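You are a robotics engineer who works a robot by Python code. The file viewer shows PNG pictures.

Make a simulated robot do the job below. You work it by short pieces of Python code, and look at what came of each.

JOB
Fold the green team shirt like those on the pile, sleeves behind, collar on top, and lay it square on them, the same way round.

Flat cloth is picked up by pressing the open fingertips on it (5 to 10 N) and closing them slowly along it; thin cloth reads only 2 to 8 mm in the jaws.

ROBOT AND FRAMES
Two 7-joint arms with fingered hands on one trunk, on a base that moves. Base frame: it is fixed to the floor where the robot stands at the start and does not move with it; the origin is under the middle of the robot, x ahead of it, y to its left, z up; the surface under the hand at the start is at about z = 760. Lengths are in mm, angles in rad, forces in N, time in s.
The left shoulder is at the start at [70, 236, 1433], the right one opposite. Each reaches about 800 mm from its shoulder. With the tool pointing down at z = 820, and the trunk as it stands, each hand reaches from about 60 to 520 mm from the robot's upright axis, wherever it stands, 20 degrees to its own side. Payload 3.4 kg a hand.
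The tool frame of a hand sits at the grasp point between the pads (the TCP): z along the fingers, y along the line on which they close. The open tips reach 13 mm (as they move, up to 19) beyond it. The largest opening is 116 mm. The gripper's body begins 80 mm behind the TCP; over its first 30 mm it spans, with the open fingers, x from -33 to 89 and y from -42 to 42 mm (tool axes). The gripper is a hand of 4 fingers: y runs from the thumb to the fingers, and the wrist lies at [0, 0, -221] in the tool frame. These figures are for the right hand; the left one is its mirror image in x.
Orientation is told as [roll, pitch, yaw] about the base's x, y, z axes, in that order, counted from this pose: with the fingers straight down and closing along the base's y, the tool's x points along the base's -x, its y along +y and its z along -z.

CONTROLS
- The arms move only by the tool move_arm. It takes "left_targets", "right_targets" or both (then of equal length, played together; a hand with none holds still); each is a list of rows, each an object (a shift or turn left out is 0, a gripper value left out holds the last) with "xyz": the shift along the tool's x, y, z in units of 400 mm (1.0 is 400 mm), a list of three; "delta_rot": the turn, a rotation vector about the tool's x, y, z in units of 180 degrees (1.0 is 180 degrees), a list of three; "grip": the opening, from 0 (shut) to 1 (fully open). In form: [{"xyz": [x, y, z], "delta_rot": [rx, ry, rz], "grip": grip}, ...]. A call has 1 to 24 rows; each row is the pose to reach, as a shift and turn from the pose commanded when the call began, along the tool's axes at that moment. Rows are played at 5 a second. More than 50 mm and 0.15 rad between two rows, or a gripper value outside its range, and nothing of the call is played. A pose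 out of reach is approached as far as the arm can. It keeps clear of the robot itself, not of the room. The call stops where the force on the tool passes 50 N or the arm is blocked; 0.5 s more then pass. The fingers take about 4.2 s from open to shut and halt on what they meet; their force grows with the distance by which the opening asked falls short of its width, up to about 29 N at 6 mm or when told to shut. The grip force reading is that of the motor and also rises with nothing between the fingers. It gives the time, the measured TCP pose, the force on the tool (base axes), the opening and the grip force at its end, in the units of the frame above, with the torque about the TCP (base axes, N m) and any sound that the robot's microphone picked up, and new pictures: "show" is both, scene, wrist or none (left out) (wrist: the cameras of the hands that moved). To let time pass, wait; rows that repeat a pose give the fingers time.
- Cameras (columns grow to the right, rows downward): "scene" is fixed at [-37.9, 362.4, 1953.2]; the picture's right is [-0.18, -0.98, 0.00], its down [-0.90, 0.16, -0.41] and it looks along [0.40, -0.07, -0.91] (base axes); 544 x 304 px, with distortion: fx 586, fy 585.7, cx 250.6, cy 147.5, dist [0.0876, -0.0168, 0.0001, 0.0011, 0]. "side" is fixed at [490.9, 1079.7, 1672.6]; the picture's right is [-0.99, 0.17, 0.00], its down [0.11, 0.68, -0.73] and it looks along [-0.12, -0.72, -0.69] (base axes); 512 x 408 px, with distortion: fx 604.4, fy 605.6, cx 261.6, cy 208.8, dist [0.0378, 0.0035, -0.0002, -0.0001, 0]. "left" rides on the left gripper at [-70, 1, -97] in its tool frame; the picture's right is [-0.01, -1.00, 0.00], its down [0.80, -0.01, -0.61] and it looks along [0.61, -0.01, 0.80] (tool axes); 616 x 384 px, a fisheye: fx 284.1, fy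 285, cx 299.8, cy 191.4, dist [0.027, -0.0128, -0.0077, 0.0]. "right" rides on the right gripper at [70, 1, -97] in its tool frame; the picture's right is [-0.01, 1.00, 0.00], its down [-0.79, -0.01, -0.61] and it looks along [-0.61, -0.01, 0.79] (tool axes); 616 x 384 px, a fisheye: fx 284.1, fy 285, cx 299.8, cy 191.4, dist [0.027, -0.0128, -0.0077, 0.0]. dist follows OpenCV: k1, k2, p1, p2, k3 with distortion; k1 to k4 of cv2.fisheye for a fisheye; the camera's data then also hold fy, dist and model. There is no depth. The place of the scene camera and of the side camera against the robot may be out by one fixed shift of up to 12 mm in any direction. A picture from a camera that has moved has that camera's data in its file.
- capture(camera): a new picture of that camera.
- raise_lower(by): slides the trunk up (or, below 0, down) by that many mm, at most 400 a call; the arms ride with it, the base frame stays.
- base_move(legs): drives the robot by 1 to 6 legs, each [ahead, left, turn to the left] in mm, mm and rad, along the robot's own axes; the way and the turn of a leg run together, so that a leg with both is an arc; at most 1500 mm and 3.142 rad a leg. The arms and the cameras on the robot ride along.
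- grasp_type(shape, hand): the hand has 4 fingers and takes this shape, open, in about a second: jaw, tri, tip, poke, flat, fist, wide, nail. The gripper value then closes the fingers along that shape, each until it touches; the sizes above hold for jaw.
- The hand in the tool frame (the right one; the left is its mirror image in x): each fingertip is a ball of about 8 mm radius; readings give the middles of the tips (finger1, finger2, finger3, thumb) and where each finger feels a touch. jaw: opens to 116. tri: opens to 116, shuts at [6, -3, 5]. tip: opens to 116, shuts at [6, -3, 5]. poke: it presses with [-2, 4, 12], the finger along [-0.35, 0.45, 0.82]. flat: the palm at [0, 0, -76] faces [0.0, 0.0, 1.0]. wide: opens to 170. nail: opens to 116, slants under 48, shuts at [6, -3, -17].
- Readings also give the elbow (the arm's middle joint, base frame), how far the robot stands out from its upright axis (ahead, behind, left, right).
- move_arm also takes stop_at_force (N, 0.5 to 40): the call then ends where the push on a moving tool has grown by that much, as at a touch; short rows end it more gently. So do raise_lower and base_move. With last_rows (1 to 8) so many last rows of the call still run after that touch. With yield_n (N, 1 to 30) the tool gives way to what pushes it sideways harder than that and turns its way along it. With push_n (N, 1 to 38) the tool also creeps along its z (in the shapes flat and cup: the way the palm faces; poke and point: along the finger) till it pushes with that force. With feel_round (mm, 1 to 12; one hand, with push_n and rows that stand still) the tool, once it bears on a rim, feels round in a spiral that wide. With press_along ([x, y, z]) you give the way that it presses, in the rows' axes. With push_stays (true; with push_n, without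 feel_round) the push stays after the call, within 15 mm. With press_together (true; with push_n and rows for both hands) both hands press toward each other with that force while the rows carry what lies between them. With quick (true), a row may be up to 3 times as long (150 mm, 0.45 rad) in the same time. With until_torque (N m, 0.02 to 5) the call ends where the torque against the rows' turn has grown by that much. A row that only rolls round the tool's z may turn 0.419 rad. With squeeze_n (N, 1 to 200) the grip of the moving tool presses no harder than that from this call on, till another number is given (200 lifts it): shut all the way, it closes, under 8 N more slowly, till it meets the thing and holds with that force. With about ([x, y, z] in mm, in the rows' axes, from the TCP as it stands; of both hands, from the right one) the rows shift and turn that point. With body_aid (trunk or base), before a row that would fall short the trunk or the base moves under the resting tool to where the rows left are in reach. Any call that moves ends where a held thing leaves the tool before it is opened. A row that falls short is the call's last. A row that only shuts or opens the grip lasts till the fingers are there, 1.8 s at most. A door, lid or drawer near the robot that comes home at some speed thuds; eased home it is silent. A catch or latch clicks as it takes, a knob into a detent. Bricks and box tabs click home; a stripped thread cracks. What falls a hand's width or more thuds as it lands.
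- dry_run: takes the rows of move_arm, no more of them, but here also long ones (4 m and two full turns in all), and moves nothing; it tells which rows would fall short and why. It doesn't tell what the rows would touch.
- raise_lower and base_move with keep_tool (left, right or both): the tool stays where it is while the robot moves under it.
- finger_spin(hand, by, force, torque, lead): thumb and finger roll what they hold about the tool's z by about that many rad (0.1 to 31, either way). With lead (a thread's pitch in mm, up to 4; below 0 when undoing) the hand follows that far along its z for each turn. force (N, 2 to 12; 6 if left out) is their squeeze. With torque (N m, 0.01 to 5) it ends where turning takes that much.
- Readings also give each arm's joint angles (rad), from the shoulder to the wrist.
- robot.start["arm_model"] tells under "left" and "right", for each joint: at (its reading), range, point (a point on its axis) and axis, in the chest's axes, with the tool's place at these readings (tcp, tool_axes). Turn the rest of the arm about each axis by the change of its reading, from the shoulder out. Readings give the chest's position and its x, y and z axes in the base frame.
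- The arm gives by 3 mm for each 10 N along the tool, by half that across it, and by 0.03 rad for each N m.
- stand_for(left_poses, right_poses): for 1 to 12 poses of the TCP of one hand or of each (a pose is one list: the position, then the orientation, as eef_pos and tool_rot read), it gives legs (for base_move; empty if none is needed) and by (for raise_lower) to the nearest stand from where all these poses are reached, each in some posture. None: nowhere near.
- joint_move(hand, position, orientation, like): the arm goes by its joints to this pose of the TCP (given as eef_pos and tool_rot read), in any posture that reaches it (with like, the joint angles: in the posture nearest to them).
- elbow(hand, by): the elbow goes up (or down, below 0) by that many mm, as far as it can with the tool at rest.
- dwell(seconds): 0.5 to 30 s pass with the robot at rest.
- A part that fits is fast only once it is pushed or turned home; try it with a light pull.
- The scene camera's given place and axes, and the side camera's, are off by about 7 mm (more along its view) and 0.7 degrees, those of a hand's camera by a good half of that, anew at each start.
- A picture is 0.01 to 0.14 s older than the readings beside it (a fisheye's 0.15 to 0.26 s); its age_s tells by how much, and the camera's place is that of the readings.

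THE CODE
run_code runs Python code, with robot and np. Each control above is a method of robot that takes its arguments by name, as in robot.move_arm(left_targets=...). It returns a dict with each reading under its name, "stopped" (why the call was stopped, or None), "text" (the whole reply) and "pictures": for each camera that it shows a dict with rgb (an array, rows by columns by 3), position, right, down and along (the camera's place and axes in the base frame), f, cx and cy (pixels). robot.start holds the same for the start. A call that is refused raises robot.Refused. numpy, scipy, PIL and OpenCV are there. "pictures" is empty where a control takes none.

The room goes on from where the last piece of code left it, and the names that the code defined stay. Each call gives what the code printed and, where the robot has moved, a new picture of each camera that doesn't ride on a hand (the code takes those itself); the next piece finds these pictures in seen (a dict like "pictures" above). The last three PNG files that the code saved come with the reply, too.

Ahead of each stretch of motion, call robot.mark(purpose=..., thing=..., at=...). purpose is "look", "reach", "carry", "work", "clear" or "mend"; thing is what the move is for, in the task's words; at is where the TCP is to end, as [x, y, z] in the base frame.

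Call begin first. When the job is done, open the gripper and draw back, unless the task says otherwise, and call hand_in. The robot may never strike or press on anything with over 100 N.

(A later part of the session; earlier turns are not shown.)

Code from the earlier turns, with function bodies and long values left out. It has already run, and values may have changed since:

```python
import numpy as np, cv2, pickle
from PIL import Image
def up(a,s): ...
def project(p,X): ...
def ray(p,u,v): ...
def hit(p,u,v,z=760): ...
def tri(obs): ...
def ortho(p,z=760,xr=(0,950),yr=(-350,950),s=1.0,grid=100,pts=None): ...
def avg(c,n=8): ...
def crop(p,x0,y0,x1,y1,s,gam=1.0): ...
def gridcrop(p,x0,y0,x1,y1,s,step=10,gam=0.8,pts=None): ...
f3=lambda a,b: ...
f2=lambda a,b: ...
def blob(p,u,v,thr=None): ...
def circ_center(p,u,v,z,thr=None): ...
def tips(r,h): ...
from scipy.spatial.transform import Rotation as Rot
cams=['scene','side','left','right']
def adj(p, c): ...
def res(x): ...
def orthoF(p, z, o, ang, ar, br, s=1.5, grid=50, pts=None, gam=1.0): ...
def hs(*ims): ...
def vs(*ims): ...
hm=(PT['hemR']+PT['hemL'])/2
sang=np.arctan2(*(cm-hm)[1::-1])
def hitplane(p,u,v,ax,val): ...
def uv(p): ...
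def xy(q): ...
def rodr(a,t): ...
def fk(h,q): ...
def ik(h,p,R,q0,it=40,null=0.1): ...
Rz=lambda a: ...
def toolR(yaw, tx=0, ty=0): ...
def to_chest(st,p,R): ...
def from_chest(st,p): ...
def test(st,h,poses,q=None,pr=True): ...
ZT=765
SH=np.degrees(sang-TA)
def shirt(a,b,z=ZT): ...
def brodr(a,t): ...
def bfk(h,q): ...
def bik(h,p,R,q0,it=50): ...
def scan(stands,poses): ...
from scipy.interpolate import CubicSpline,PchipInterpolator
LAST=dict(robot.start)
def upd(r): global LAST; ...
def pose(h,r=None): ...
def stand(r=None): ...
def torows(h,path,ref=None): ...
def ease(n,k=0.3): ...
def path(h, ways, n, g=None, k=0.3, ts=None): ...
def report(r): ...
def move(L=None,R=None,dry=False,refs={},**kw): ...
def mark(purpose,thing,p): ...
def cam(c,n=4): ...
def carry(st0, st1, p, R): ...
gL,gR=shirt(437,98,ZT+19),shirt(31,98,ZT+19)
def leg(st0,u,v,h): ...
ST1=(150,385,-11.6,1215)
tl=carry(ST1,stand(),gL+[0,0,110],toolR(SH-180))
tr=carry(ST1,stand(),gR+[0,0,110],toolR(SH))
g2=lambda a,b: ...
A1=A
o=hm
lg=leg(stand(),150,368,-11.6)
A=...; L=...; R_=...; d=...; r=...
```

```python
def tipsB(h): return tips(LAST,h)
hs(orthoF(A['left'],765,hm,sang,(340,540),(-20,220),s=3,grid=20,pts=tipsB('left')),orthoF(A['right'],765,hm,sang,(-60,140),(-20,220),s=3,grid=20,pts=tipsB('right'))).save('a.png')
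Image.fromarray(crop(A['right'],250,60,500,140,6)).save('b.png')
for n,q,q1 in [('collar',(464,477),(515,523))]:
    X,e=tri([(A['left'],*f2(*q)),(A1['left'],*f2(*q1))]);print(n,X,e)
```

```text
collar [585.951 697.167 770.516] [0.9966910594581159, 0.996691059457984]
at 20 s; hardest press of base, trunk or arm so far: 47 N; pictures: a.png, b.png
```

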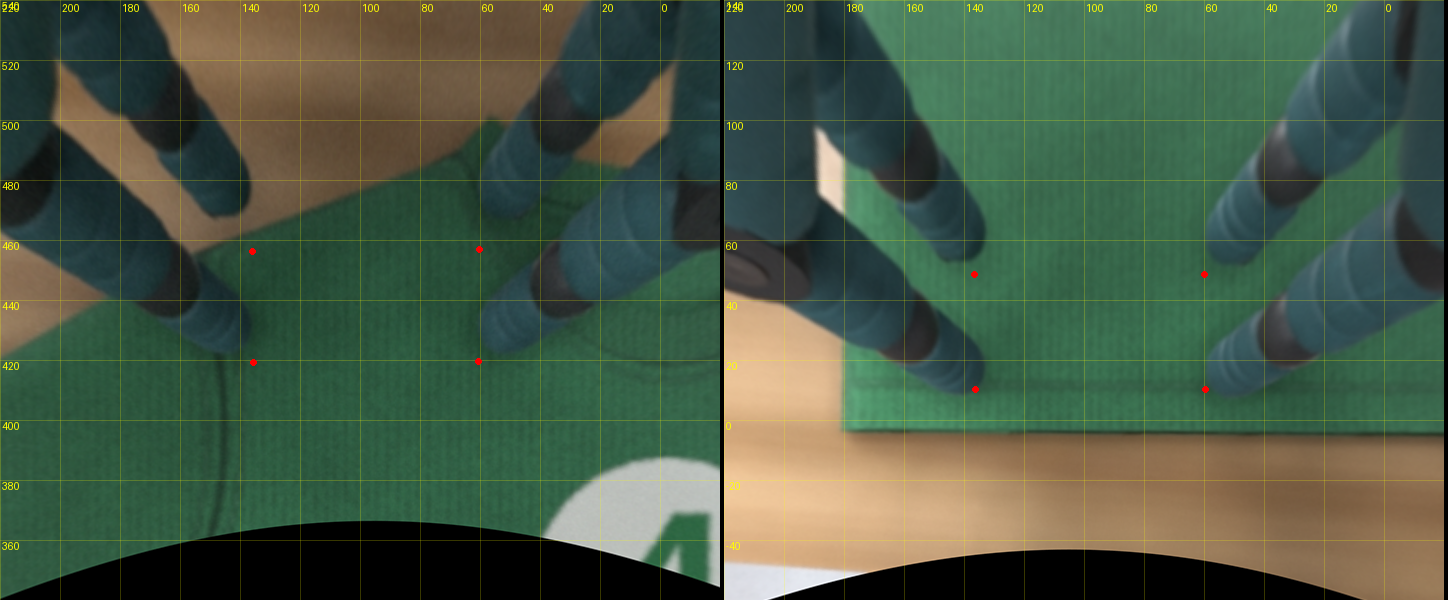

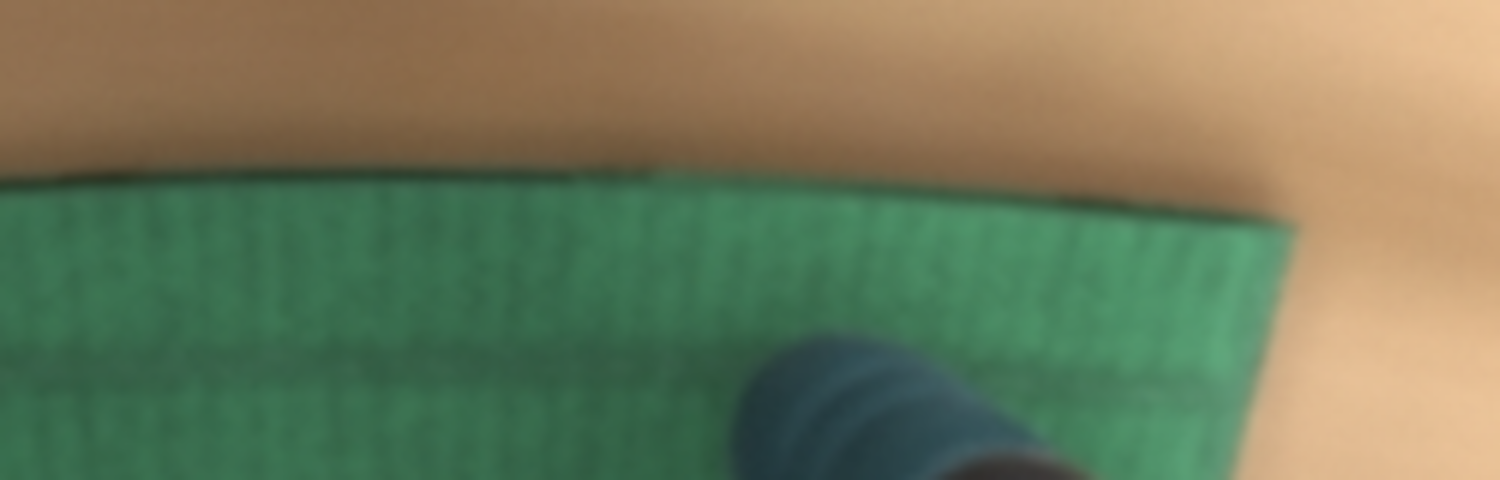

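```python
def line(h,d,n,g=None,R=None):
    p,R0_=pose(h); R=R0_ if R is None else R
    return [(p+np.array(d,float)*(i+1)/n,R,g) for i in range(n)]
r=move(line('left',[-4,0,-24],6),line('right',[0,0,-24],6),stop_at_force=4)
print(r['text'])
```

```text
t 21.9 stopped stopped in row 6 (right hand): the force on the tool changed by as much as was asked; the commanded pose now lies on the row's line, as far along as the tool got stand [ 152.4  371.6  -11.7 1215. ]
  left [742.5 461.1 775.3] rpy [  -0.2    0.  -175.5] F [1.1 0.1 2.1] w 60.8 gf 0.0 elb [ 492.  626. 1060.] q [ 0.88  0.4  -1.    1.    0.91 -1.42 -0.83]
  right [337.7 429.7 775.3] rpy [ 0.2 -0.2  4.4] F [-0.3 -0.3  2.8] w 60.4 gf 0.0 elb [ 381.  130. 1038.] q [ 0.89 -0.08 -1.9   1.78  0.85 -1.5   0.15]
t: 21.9
left_eef_pos: [515.7, 705.7, 775.3]
left_tool_rot: [-0.004, 0.0, -2.679]
left_wrist_force: [1.0, 0.5, 2.1]
left_torque: [-0.09, 0.1, 0.02]
left_gripper_width: 60.8
left_finger_force: 0.0
left_shape: jaw
left_fingertips: [[-19.7, 38.2, 5.4], [19.0, 38.4, 4.4], [18.0, -37.6, 3.9], [-19.4, -38.4, 4.9]]
left_joint angles: [0.878, 0.405, -1.002, 0.997, 0.911, -1.422, -0.826]
left_elbow: [222.0, 765.0, 1060.0]
right_eef_pos: [152.2, 524.9, 775.3]
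right_tool_rot: [0.003, -0.004, 0.461]
right_wrist_force: [-0.2, -0.4, 2.8]
right_torque: [-0.01, 0.01, -0.01]
right_gripper_width: 60.4
right_finger_force: 0.0
right_shape: jaw
right_fingertips: [[19.5, 38.0, 5.7], [-19.0, 38.4, 5.4], [-19.2, -38.3, 5.1], [19.2, -38.7, 5.1]]
right_joint angles: [0.89, -0.082, -1.902, 1.777, 0.848, -1.496, 0.148]
right_elbow: [305.0, 263.0, 1038.0]
left joints allow a turn about the tool's z of: [2.269, -4.363]
right joints allow a turn about the tool's z of: [3.665, -3.316]
trunk travel left (down, up): [-722.0, 218.0]
robot x, y, heading: [2.1, 401.6, 0.179]
stands out: [610.0, 260.0, 400.0, 290.0]
chest position: [4.2, 400.4, 1215.0]
chest axes: [[0.9845, 0.1753, -0.0021], [-0.1753, 0.9845, -0.0008], [0.0019, 0.0012, 1.0]]
hardest press of base, trunk or arm so far: 47 N
stops so far: 2
stopped in row 6 (right hand): the force on the tool changed by as much as was asked; the commanded pose now lies on the row's line, as far along as the tool got
at 22 s; hardest press of base, trunk or arm so far: 47 N; pictures: scene, side
```

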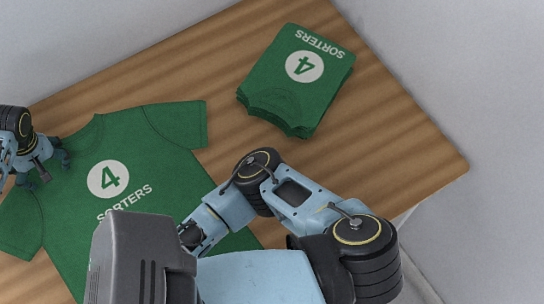

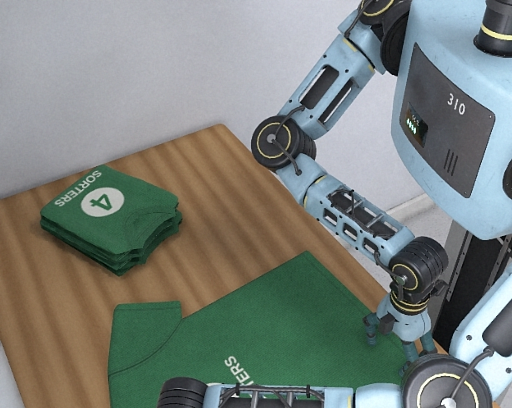

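```python
def pinch_rows(w0,n0=4,n=12,n1=2):
    return [{'grip':w0/116}]*n0+[{'grip':float(w0/116*(1-(i+1)/n))} for i in range(n)]+[{'grip':0.0}]*n1
rows=pinch_rows(60)
r=upd(robot.move_arm(left_targets=rows,right_targets=rows,push_n=8));report(r)
print(r['text'])
def look(n=3,gam=0.8):
    global A
    A={c:cam(c,n) for c in cams}
    vs(crop(A['left'],0,0,616,384,2,gam),crop(A['right'],0,0,616,384,2,gam)).save('a.png')
    vs(crop(A['scene'],0,0,544,304,2,gam),crop(A['side'],0,0,512,408,2,gam)).save('b.png')
look()
```

```text
t 29.6 stopped None stand [ 152.4  371.6  -11.7 1215.2]
  left [742.7 460.8 772.1] rpy [  -0.1    0.1 -175.5] F [-0.3 -0.8  9. ] w 14.8 gf 28.9 elb [ 492.  623. 1060.] q [ 0.88  0.4  -1.    0.98  0.91 -1.41 -0.84]
  right [336.9 429.1 773. ] rpy [ 0.1 -0.2  4.4] F [0.4 0.4 6.9] w 12.5 gf 29.2 elb [ 380.  130. 1037.] q [ 0.88 -0.08 -1.91  1.77  0.84 -1.49  0.14]
t: 29.6
left_eef_pos: [516.0, 705.5, 772.1]
left_tool_rot: [-0.002, 0.002, -2.679]
left_wrist_force: [0.0, -0.9, 9.0]
left_mean force: [0.32, 0.21, 6.9]
left_torque: [0.06, 0.06, -0.02]
left_gripper_width: 14.8
left_finger_force: 28.9
left_shape: jaw
left_fingertips: [[-19.4, 6.5, 1.2], [18.3, 8.1, 0.0], [19.3, -9.4, 2.6], [-19.1, -9.6, 0.3]]
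left_joint angles: [0.876, 0.396, -1.0, 0.977, 0.906, -1.41, -0.836]
left_elbow: [223.0, 762.0, 1060.0]
right_eef_pos: [151.6, 524.1, 773.0]
right_tool_rot: [0.002, -0.004, 0.461]
right_wrist_force: [0.2, 0.5, 6.9]
right_mean force: [0.18, 0.01, 6.91]
right_torque: [-0.02, -0.11, 0.01]
right_gripper_width: 12.5
right_finger_force: 29.2
right_shape: jaw
right_fingertips: [[18.7, 6.3, 1.4], [-19.5, 8.2, 1.7], [-18.8, -8.2, 2.2], [17.8, -8.3, 1.7]]
right_joint angles: [0.885, -0.082, -1.906, 1.77, 0.845, -1.492, 0.145]
right_elbow: [304.0, 263.0, 1037.0]
left joints allow a turn about the tool's z of: [2.269, -4.363]
right joints allow a turn about the tool's z of: [3.665, -3.316]
trunk travel left (down, up): [-722.0, 218.0]
robot x, y, heading: [2.1, 401.6, 0.179]
stands out: [610.0, 260.0, 400.0, 290.0]
chest position: [3.2, 399.6, 1215.2]
chest axes: [[0.9845, 0.1753, -0.001], [-0.1753, 0.9845, -0.0003], [0.0009, 0.0005, 1.0]]
hardest press of base, trunk or arm so far: 47 N
stops so far: 2
at 30 s; hardest press of base, trunk or arm so far: 47 N; pictures: scene, side, a.png, b.png
```

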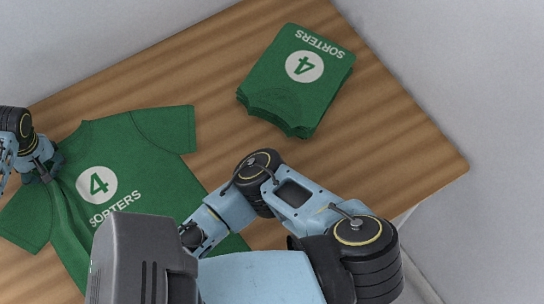

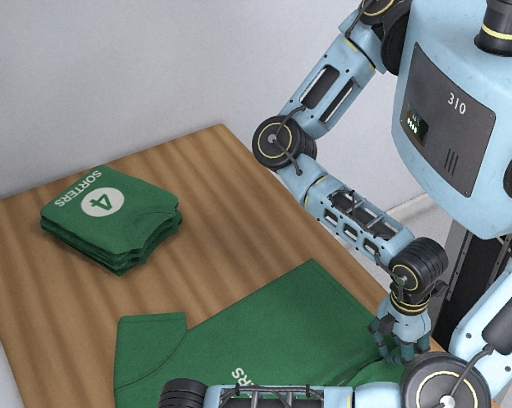

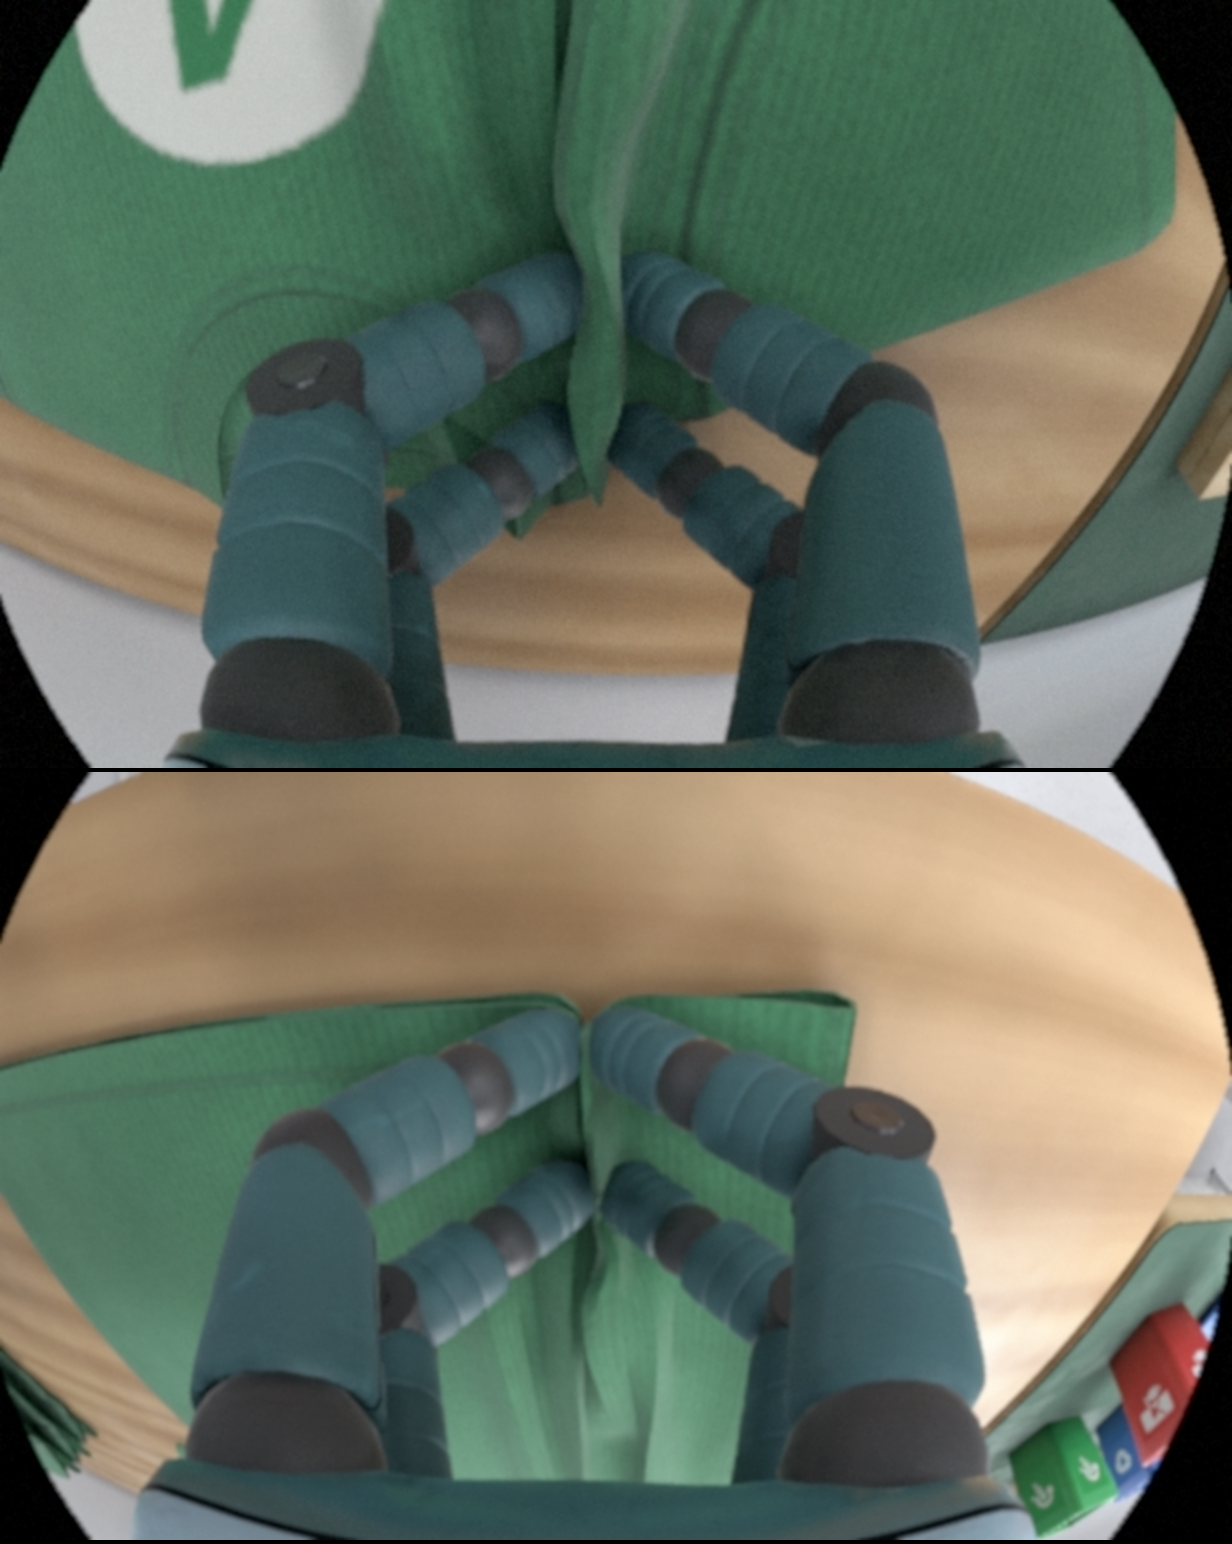

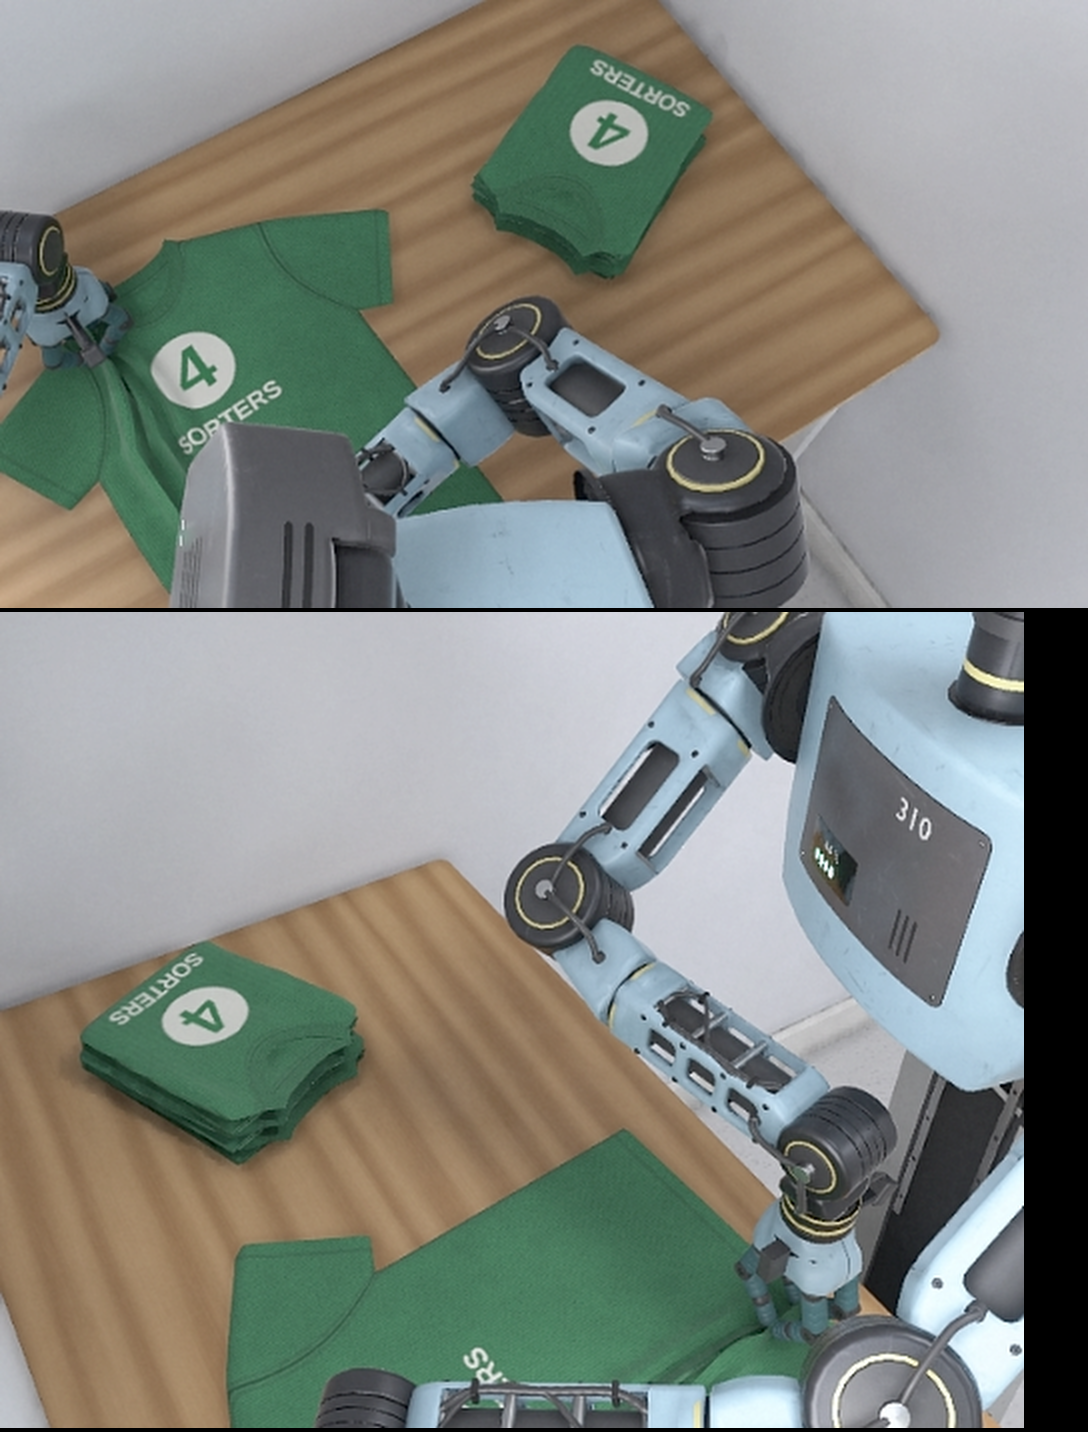

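```python
p=cam('right',10);Image.fromarray(crop(p,200,85,440,260,6,0.7)).save('a.png')
p=cam('left',10);Image.fromarray(crop(p,200,90,400,290,5,0.6)).save('b.png')
```

```text
at 30 s; hardest press of base, trunk or arm so far: 47 N; pictures: a.png, b.png
```

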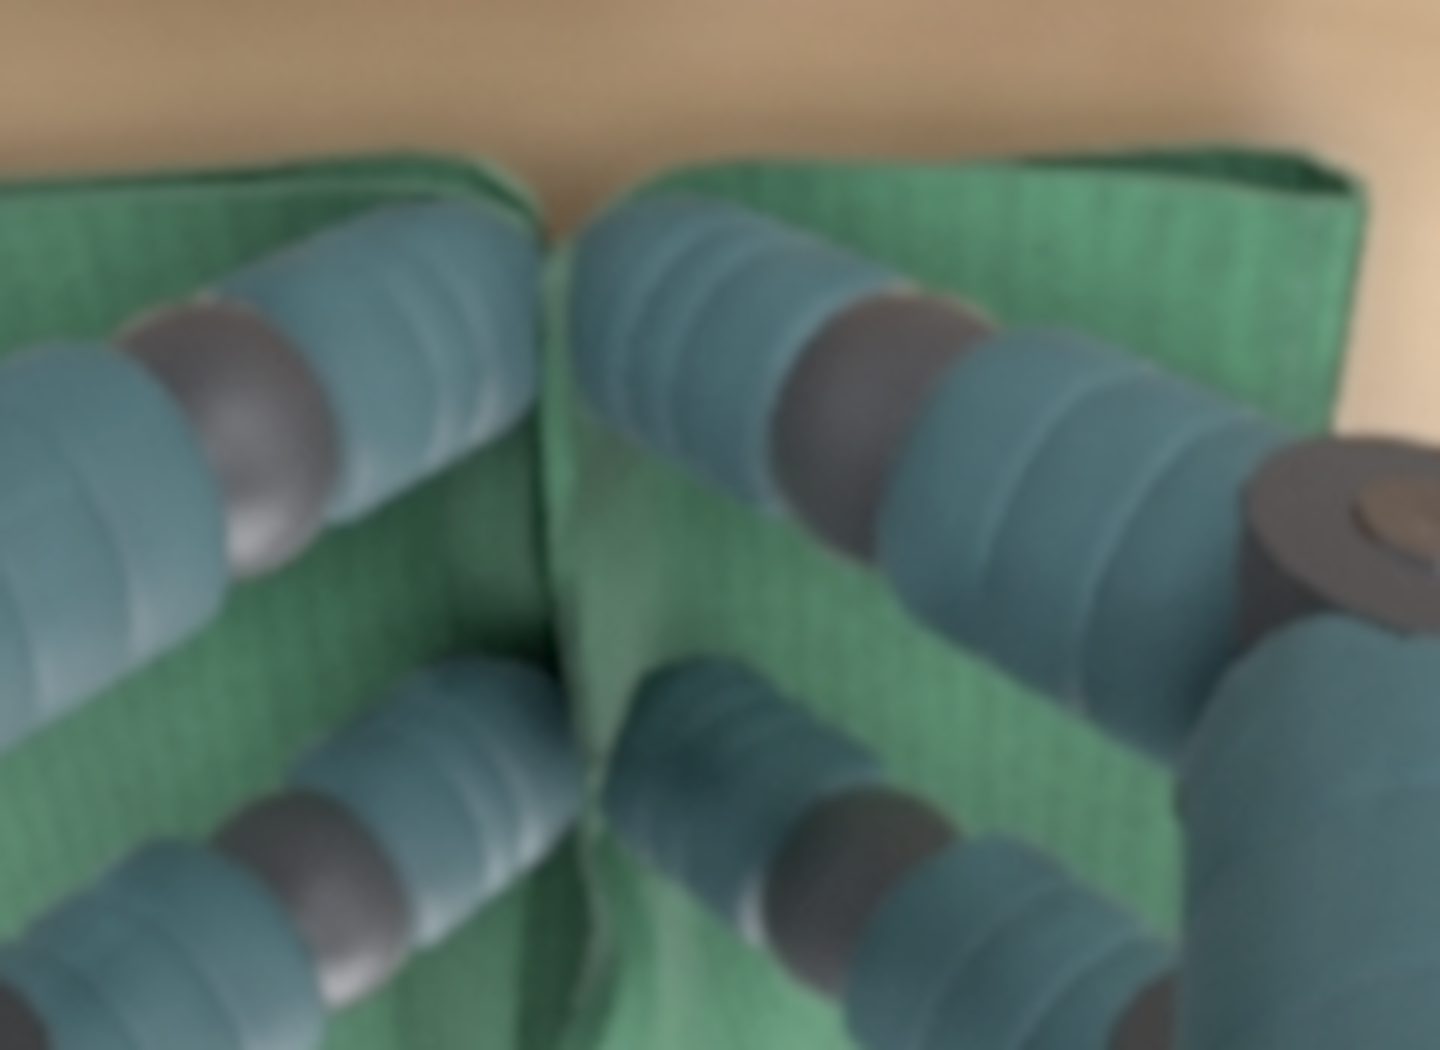

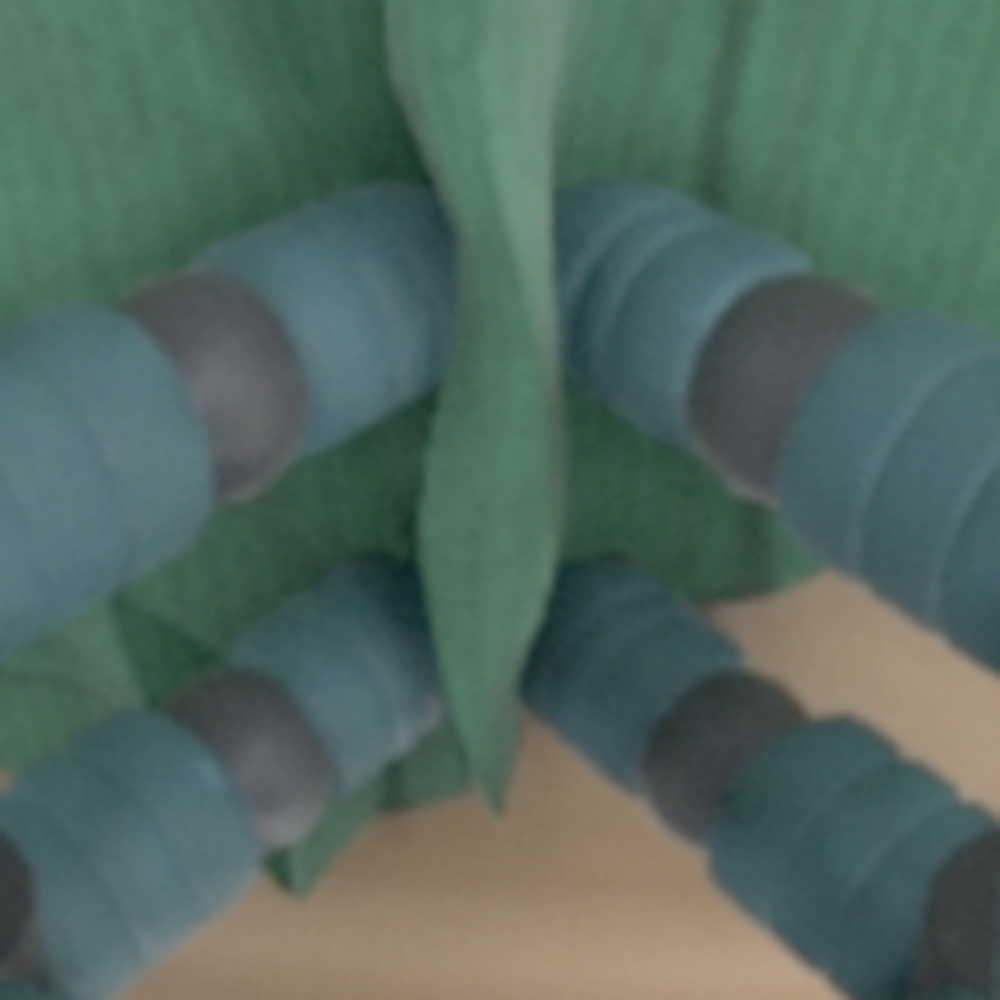

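```python
pl,Rl=pose('left');pr,Rr=pose('right');ax=(pl-pr);ax[2]=0;D0=np.linalg.norm(ax);ax/=D0;print(D0)
tl=pl+ax*3;tl[2]=945;tr=pr-ax*3;tr[2]=945
L=path('left',[(tl,Rl)],12);R_=path('right',[(tr,Rr)],12)
d=move(L,R_,dry=True)
if 'every row is in reach' in d['text']:
    mark('work','the green shirt: fold its sides behind',tl)
    r=move(L,R_)
    look()
```

```text
407.0544435330488
right hand would fall short: row 11, 12 (row 11: the arm would meet the robot's body; short by 6.0 mm and 0.0 rad; the last pose is in reach with the trunk moved by 50.0 mm; with body_aid the robot looks for a place from which the rows are in reach)
left fingertips at the last pose, as now bent (base frame): [[505.0, 693.0, 941.0], [539.0, 709.0, 941.0], [532.0, 724.0, 940.0], [498.0, 707.0, 941.0]]
right fingertips at the last pose, as now bent (base frame): [[131.0, 520.0, 941.0], [164.0, 539.0, 940.0], [171.0, 525.0, 940.0], [138.0, 507.0, 940.0]]
at 30 s; hardest press of base, trunk or arm so far: 47 N; pictures: scene, side
```

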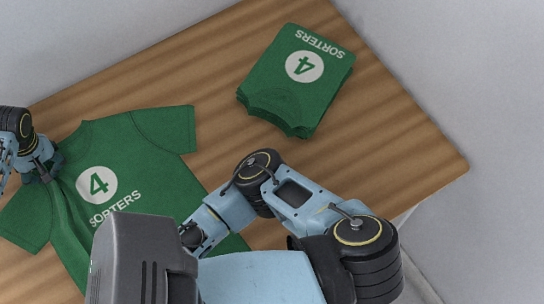

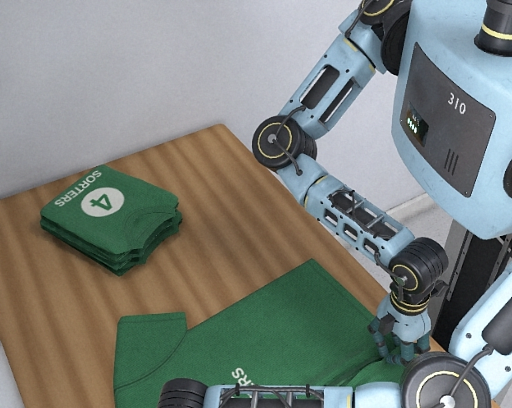

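```python
def pair_state():
    pl,Rl=pose('left');pr,Rr=pose('right');d=pl-pr
    return np.r_[(pl+pr)/2,np.degrees(np.arctan2(d[1],d[0])),np.hypot(d[0],d[1])]
def pair_poses(s,yl=-180,yr=0):
    # s: centre u,v,z, heading of right->left, span, lean (wrists toward the left of that heading)
    a=np.radians(s[3]);e=np.array([np.cos(a),np.sin(a),0])*s[4]/2;T_=Rot.from_rotvec(-np.radians(s[5])*np.array([np.cos(a),np.sin(a),0])).as_matrix()
    return (s[:3]+e,T_@toolR(s[3]+yl)),(s[:3]-e,T_@toolR(s[3]+yr))
def pair_path(W,n,k=0.3,ts=None,g=None,smooth=True,**kw):
    W=np.array(W,float)
    if ts is None: ts=np.r_[0,np.cumsum([np.linalg.norm(b[:3]-a[:3])+3*abs(b[3]-a[3])+abs(b[5]-a[5])+1e-3 for a,b in zip(W[:-1],W[1:])])]
    ts=np.array(ts,float)/ts[-1];s=np.clip(ease(n,k),0,1)
    S=PchipInterpolator(ts,W)(s) if smooth else np.array([np.interp(s,ts,W[:,j]) for j in range(6)]).T
    PP=[pair_poses(x,**kw) for x in S]
    return [(a[0],a[1],g) for a,b in PP],[(b[0],b[1],g) for a,b in PP]
print(toolR(90,20).round(2),pair_poses(np.array([0,0,0,90,400,20.]))[1][1].round(2))
S0=np.r_[pair_state(),0];print(S0)
S1=np.array([545,385,945,20,413,0.])
L,R_=pair_path([S0,S0+[0,-2,25,0.3,3,0],S1],14)
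d=move(L,R_,dry=True)
if 'every row is in reach' in d['text']:
    mark('work','the green shirt: fold its sides behind',L[-1][0])
    r=move(L,R_)
    look()
```

```text
[[-0.   -0.94  0.34]
 [-1.    0.   -0.  ]
 [ 0.   -0.34 -0.94]] [[-0.   -0.94  0.34]
 [-1.    0.   -0.  ]
 [-0.   -0.34 -0.94]]
[539.802 444.989 772.55    4.464 407.054   0.   ]
right hand would fall short: row 12, 13, 14 (row 12: the arm would meet the robot's body; short by 6.0 mm and 0.017 rad; the last pose is in reach with the trunk moved by 50.0 mm; with body_aid the robot looks for a place from which the rows are in reach)
left fingertips at the last pose, as now bent (base frame): [[505.0, 682.0, 941.0], [534.0, 707.0, 941.0], [523.0, 720.0, 940.0], [495.0, 694.0, 941.0]]
right fingertips at the last pose, as now bent (base frame): [[191.0, 415.0, 941.0], [218.0, 442.0, 940.0], [229.0, 430.0, 940.0], [202.0, 405.0, 940.0]]
at 30 s; hardest press of base, trunk or arm so far: 47 N; pictures: scene, side
```

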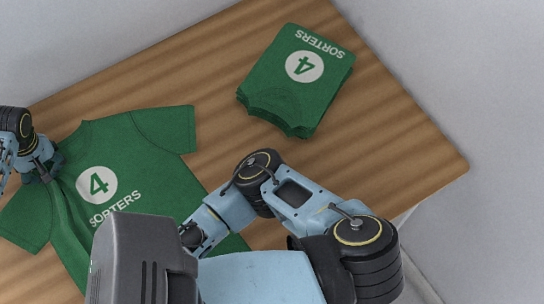

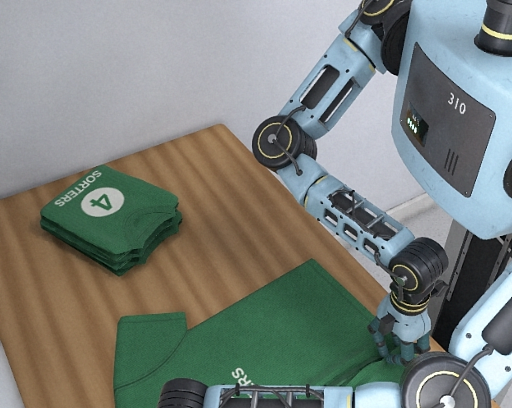

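```python
S1=np.array([543,440,920,5,413,0.])
L,R_=pair_path([S0,S1],11)
d=move(L,R_,dry=True)
if 'every row is in reach' in d['text']:
    mark('work','the green shirt: fold its sides behind',L[-1][0])
    r=move(L,R_)
    print(r['left_fingertips'],r['right_fingertips'])
    look()
```

```text
every row is in reach
left fingertips at the last pose, as now bent (base frame): [[509.0, 691.0, 916.0], [543.0, 708.0, 916.0], [536.0, 723.0, 915.0], [502.0, 706.0, 916.0]]
right fingertips at the last pose, as now bent (base frame): [[137.0, 515.0, 916.0], [169.0, 534.0, 915.0], [177.0, 520.0, 915.0], [144.0, 502.0, 915.0]]
t 32.3 stopped None stand [ 152.4  371.6  -11.7 1215.6]
  left [749.3 459.  916.8] rpy [   0.    0. -175.] F [ 0.1 -0.3 -0.1] w 14.8 gf 29.2 elb [ 510.  648. 1100.] q [ 1.02  0.5  -0.9   1.26  0.99 -1.75 -0.73]
  right [338.8 421.9 916.9] rpy [0.  0.  4.8] F [ 0.6  0.1 -0.6] w 12.5 gf 29.3 elb [ 420.  131. 1099.] q [ 1.13 -0.11 -1.66  2.05  1.16 -1.74  0.29]
[[-19.4, 6.5, 1.2], [18.3, 8.1, 0.0], [19.3, -9.4, 2.6], [-18.0, -8.6, 2.0]] [[18.7, 6.3, 1.4], [-19.5, 8.2, 1.7], [-18.8, -8.2, 2.2], [17.8, -8.3, 1.7]]
at 33 s; hardest press of base, trunk or arm so far: 47 N; pictures: scene, side, a.png, b.png
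```

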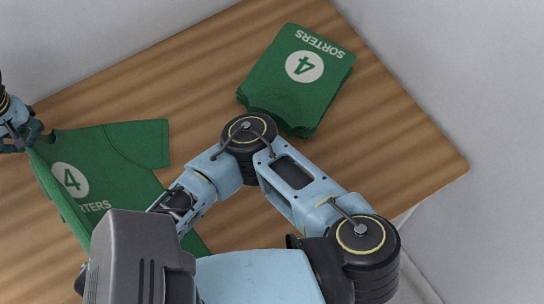

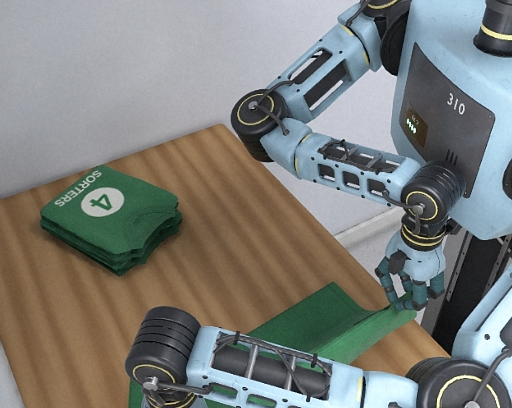

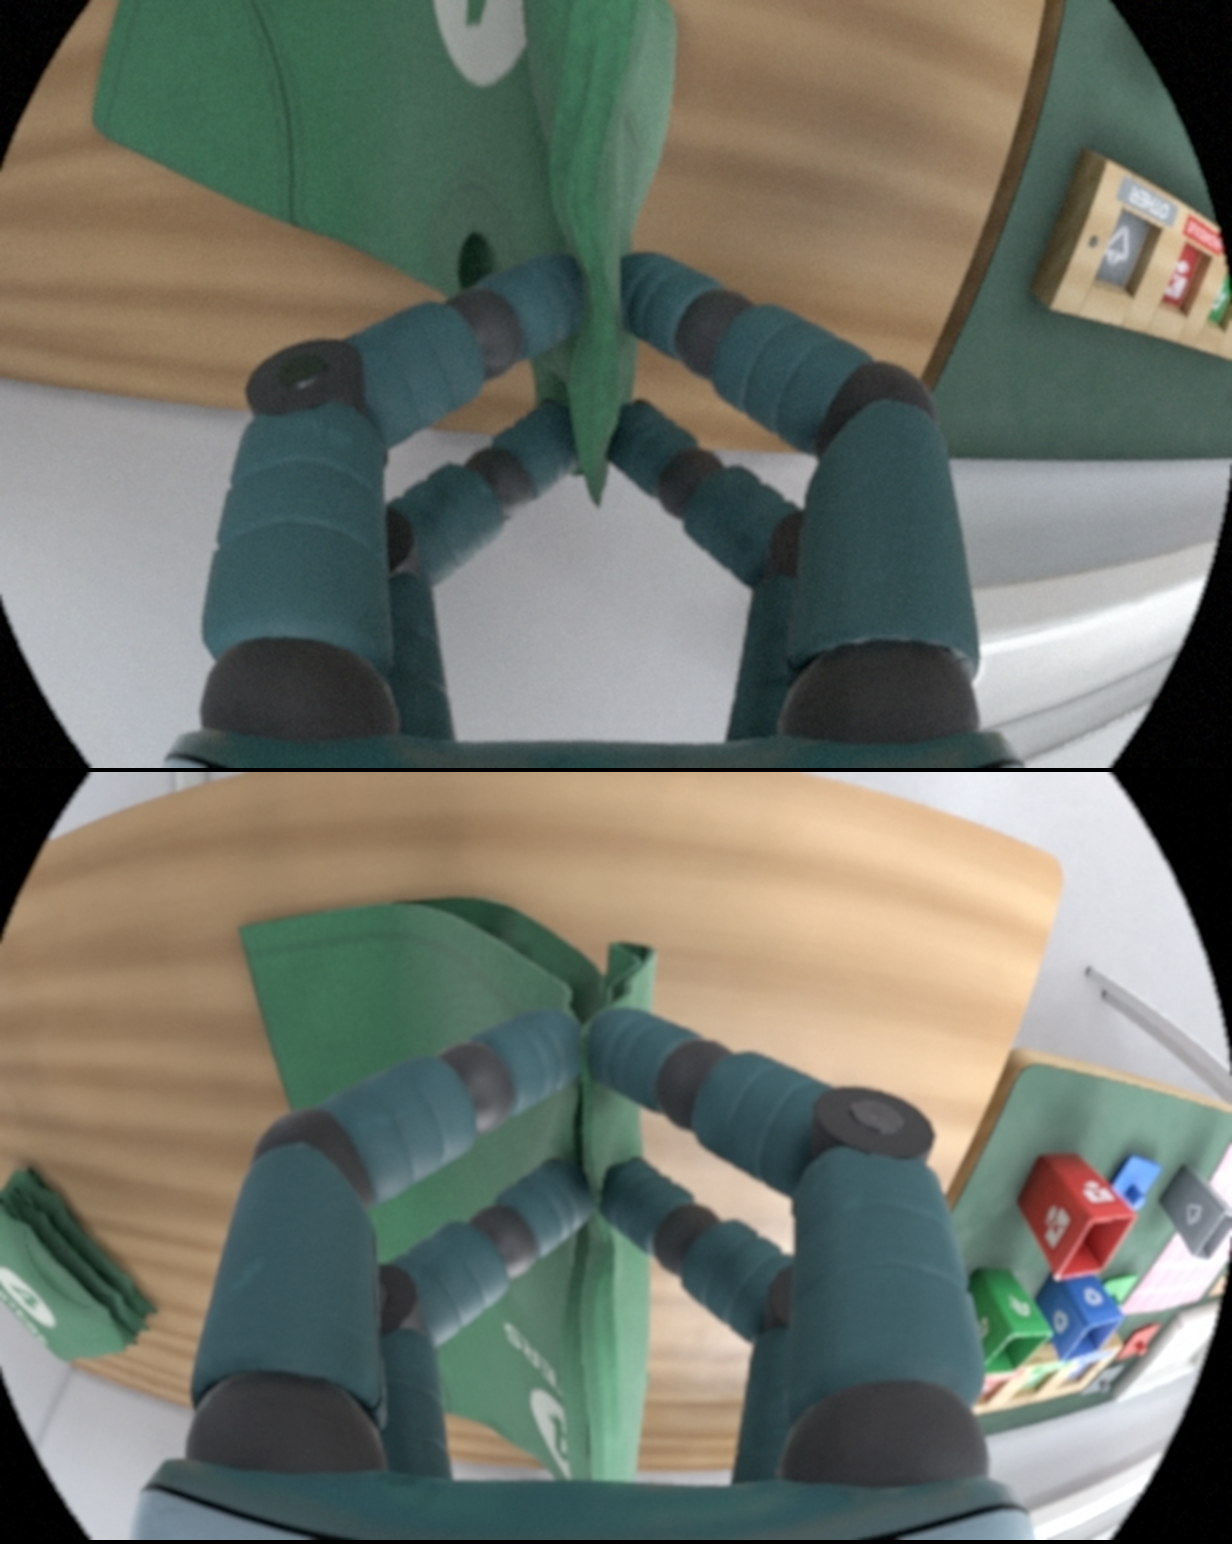

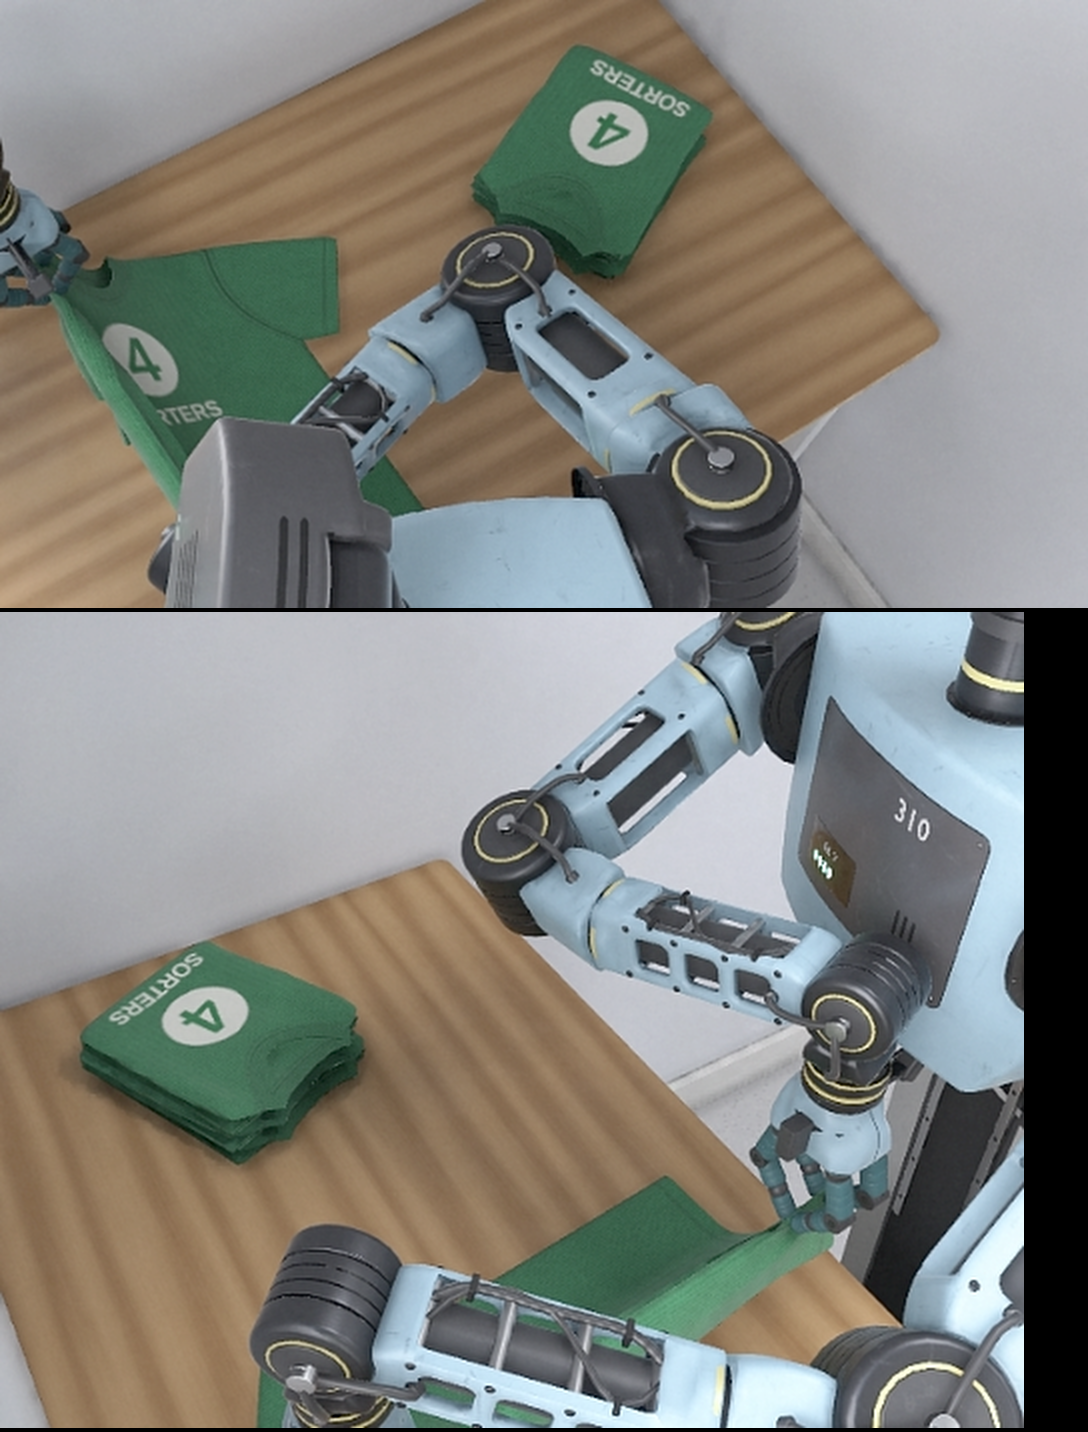

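```python
mark('work','the green shirt: fold its sides behind',pose('left')[0]+[0,0,217])
r=upd(robot.raise_lower(by=217));report(r)
if not r['stopped']:
    S0=np.r_[pair_state(),0];st=stand();print(S0)
    c=from_chest(st,[392,-2,0])
    S1=np.array([c[0],c[1],1150,st[2]+90,416,10.])
    L,R_=pair_path([S0,S1],20)
    d=move(L,R_,dry=True)
    look()
```

```text
t 36.2 stopped None stand [ 152.4  371.6  -11.7 1432.3]
  left [ 749.8  458.9 1133. ] rpy [   0.    0. -175.] F [-0.3  0.2 -0.5] w 14.8 gf 28.8 elb [ 510.  648. 1318.] q [ 1.03  0.5  -0.91  1.26  1.   -1.75 -0.72]
  right [ 339.6  422.2 1133. ] rpy [0.  0.  4.8] F [ 0.4  0.2 -0.8] w 12.5 gf 28.6 elb [ 420.  131. 1315.] q [ 1.13 -0.11 -1.66  2.05  1.16 -1.74  0.28]
[ 544.708  440.58  1133.       5.113  411.858    0.   ]
every row is in reach
left fingertips at the last pose, as now bent (base frame): [[368.0, 660.0, 1151.0], [362.0, 698.0, 1151.0], [346.0, 695.0, 1147.0], [352.0, 657.0, 1147.0]]
right fingertips at the last pose, as now bent (base frame): [[431.0, 249.0, 1148.0], [422.0, 286.0, 1147.0], [437.0, 289.0, 1150.0], [445.0, 253.0, 1150.0]]
at 37 s; hardest press of base, trunk or arm so far: 47 N; pictures: scene, side, a.png, b.png
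```

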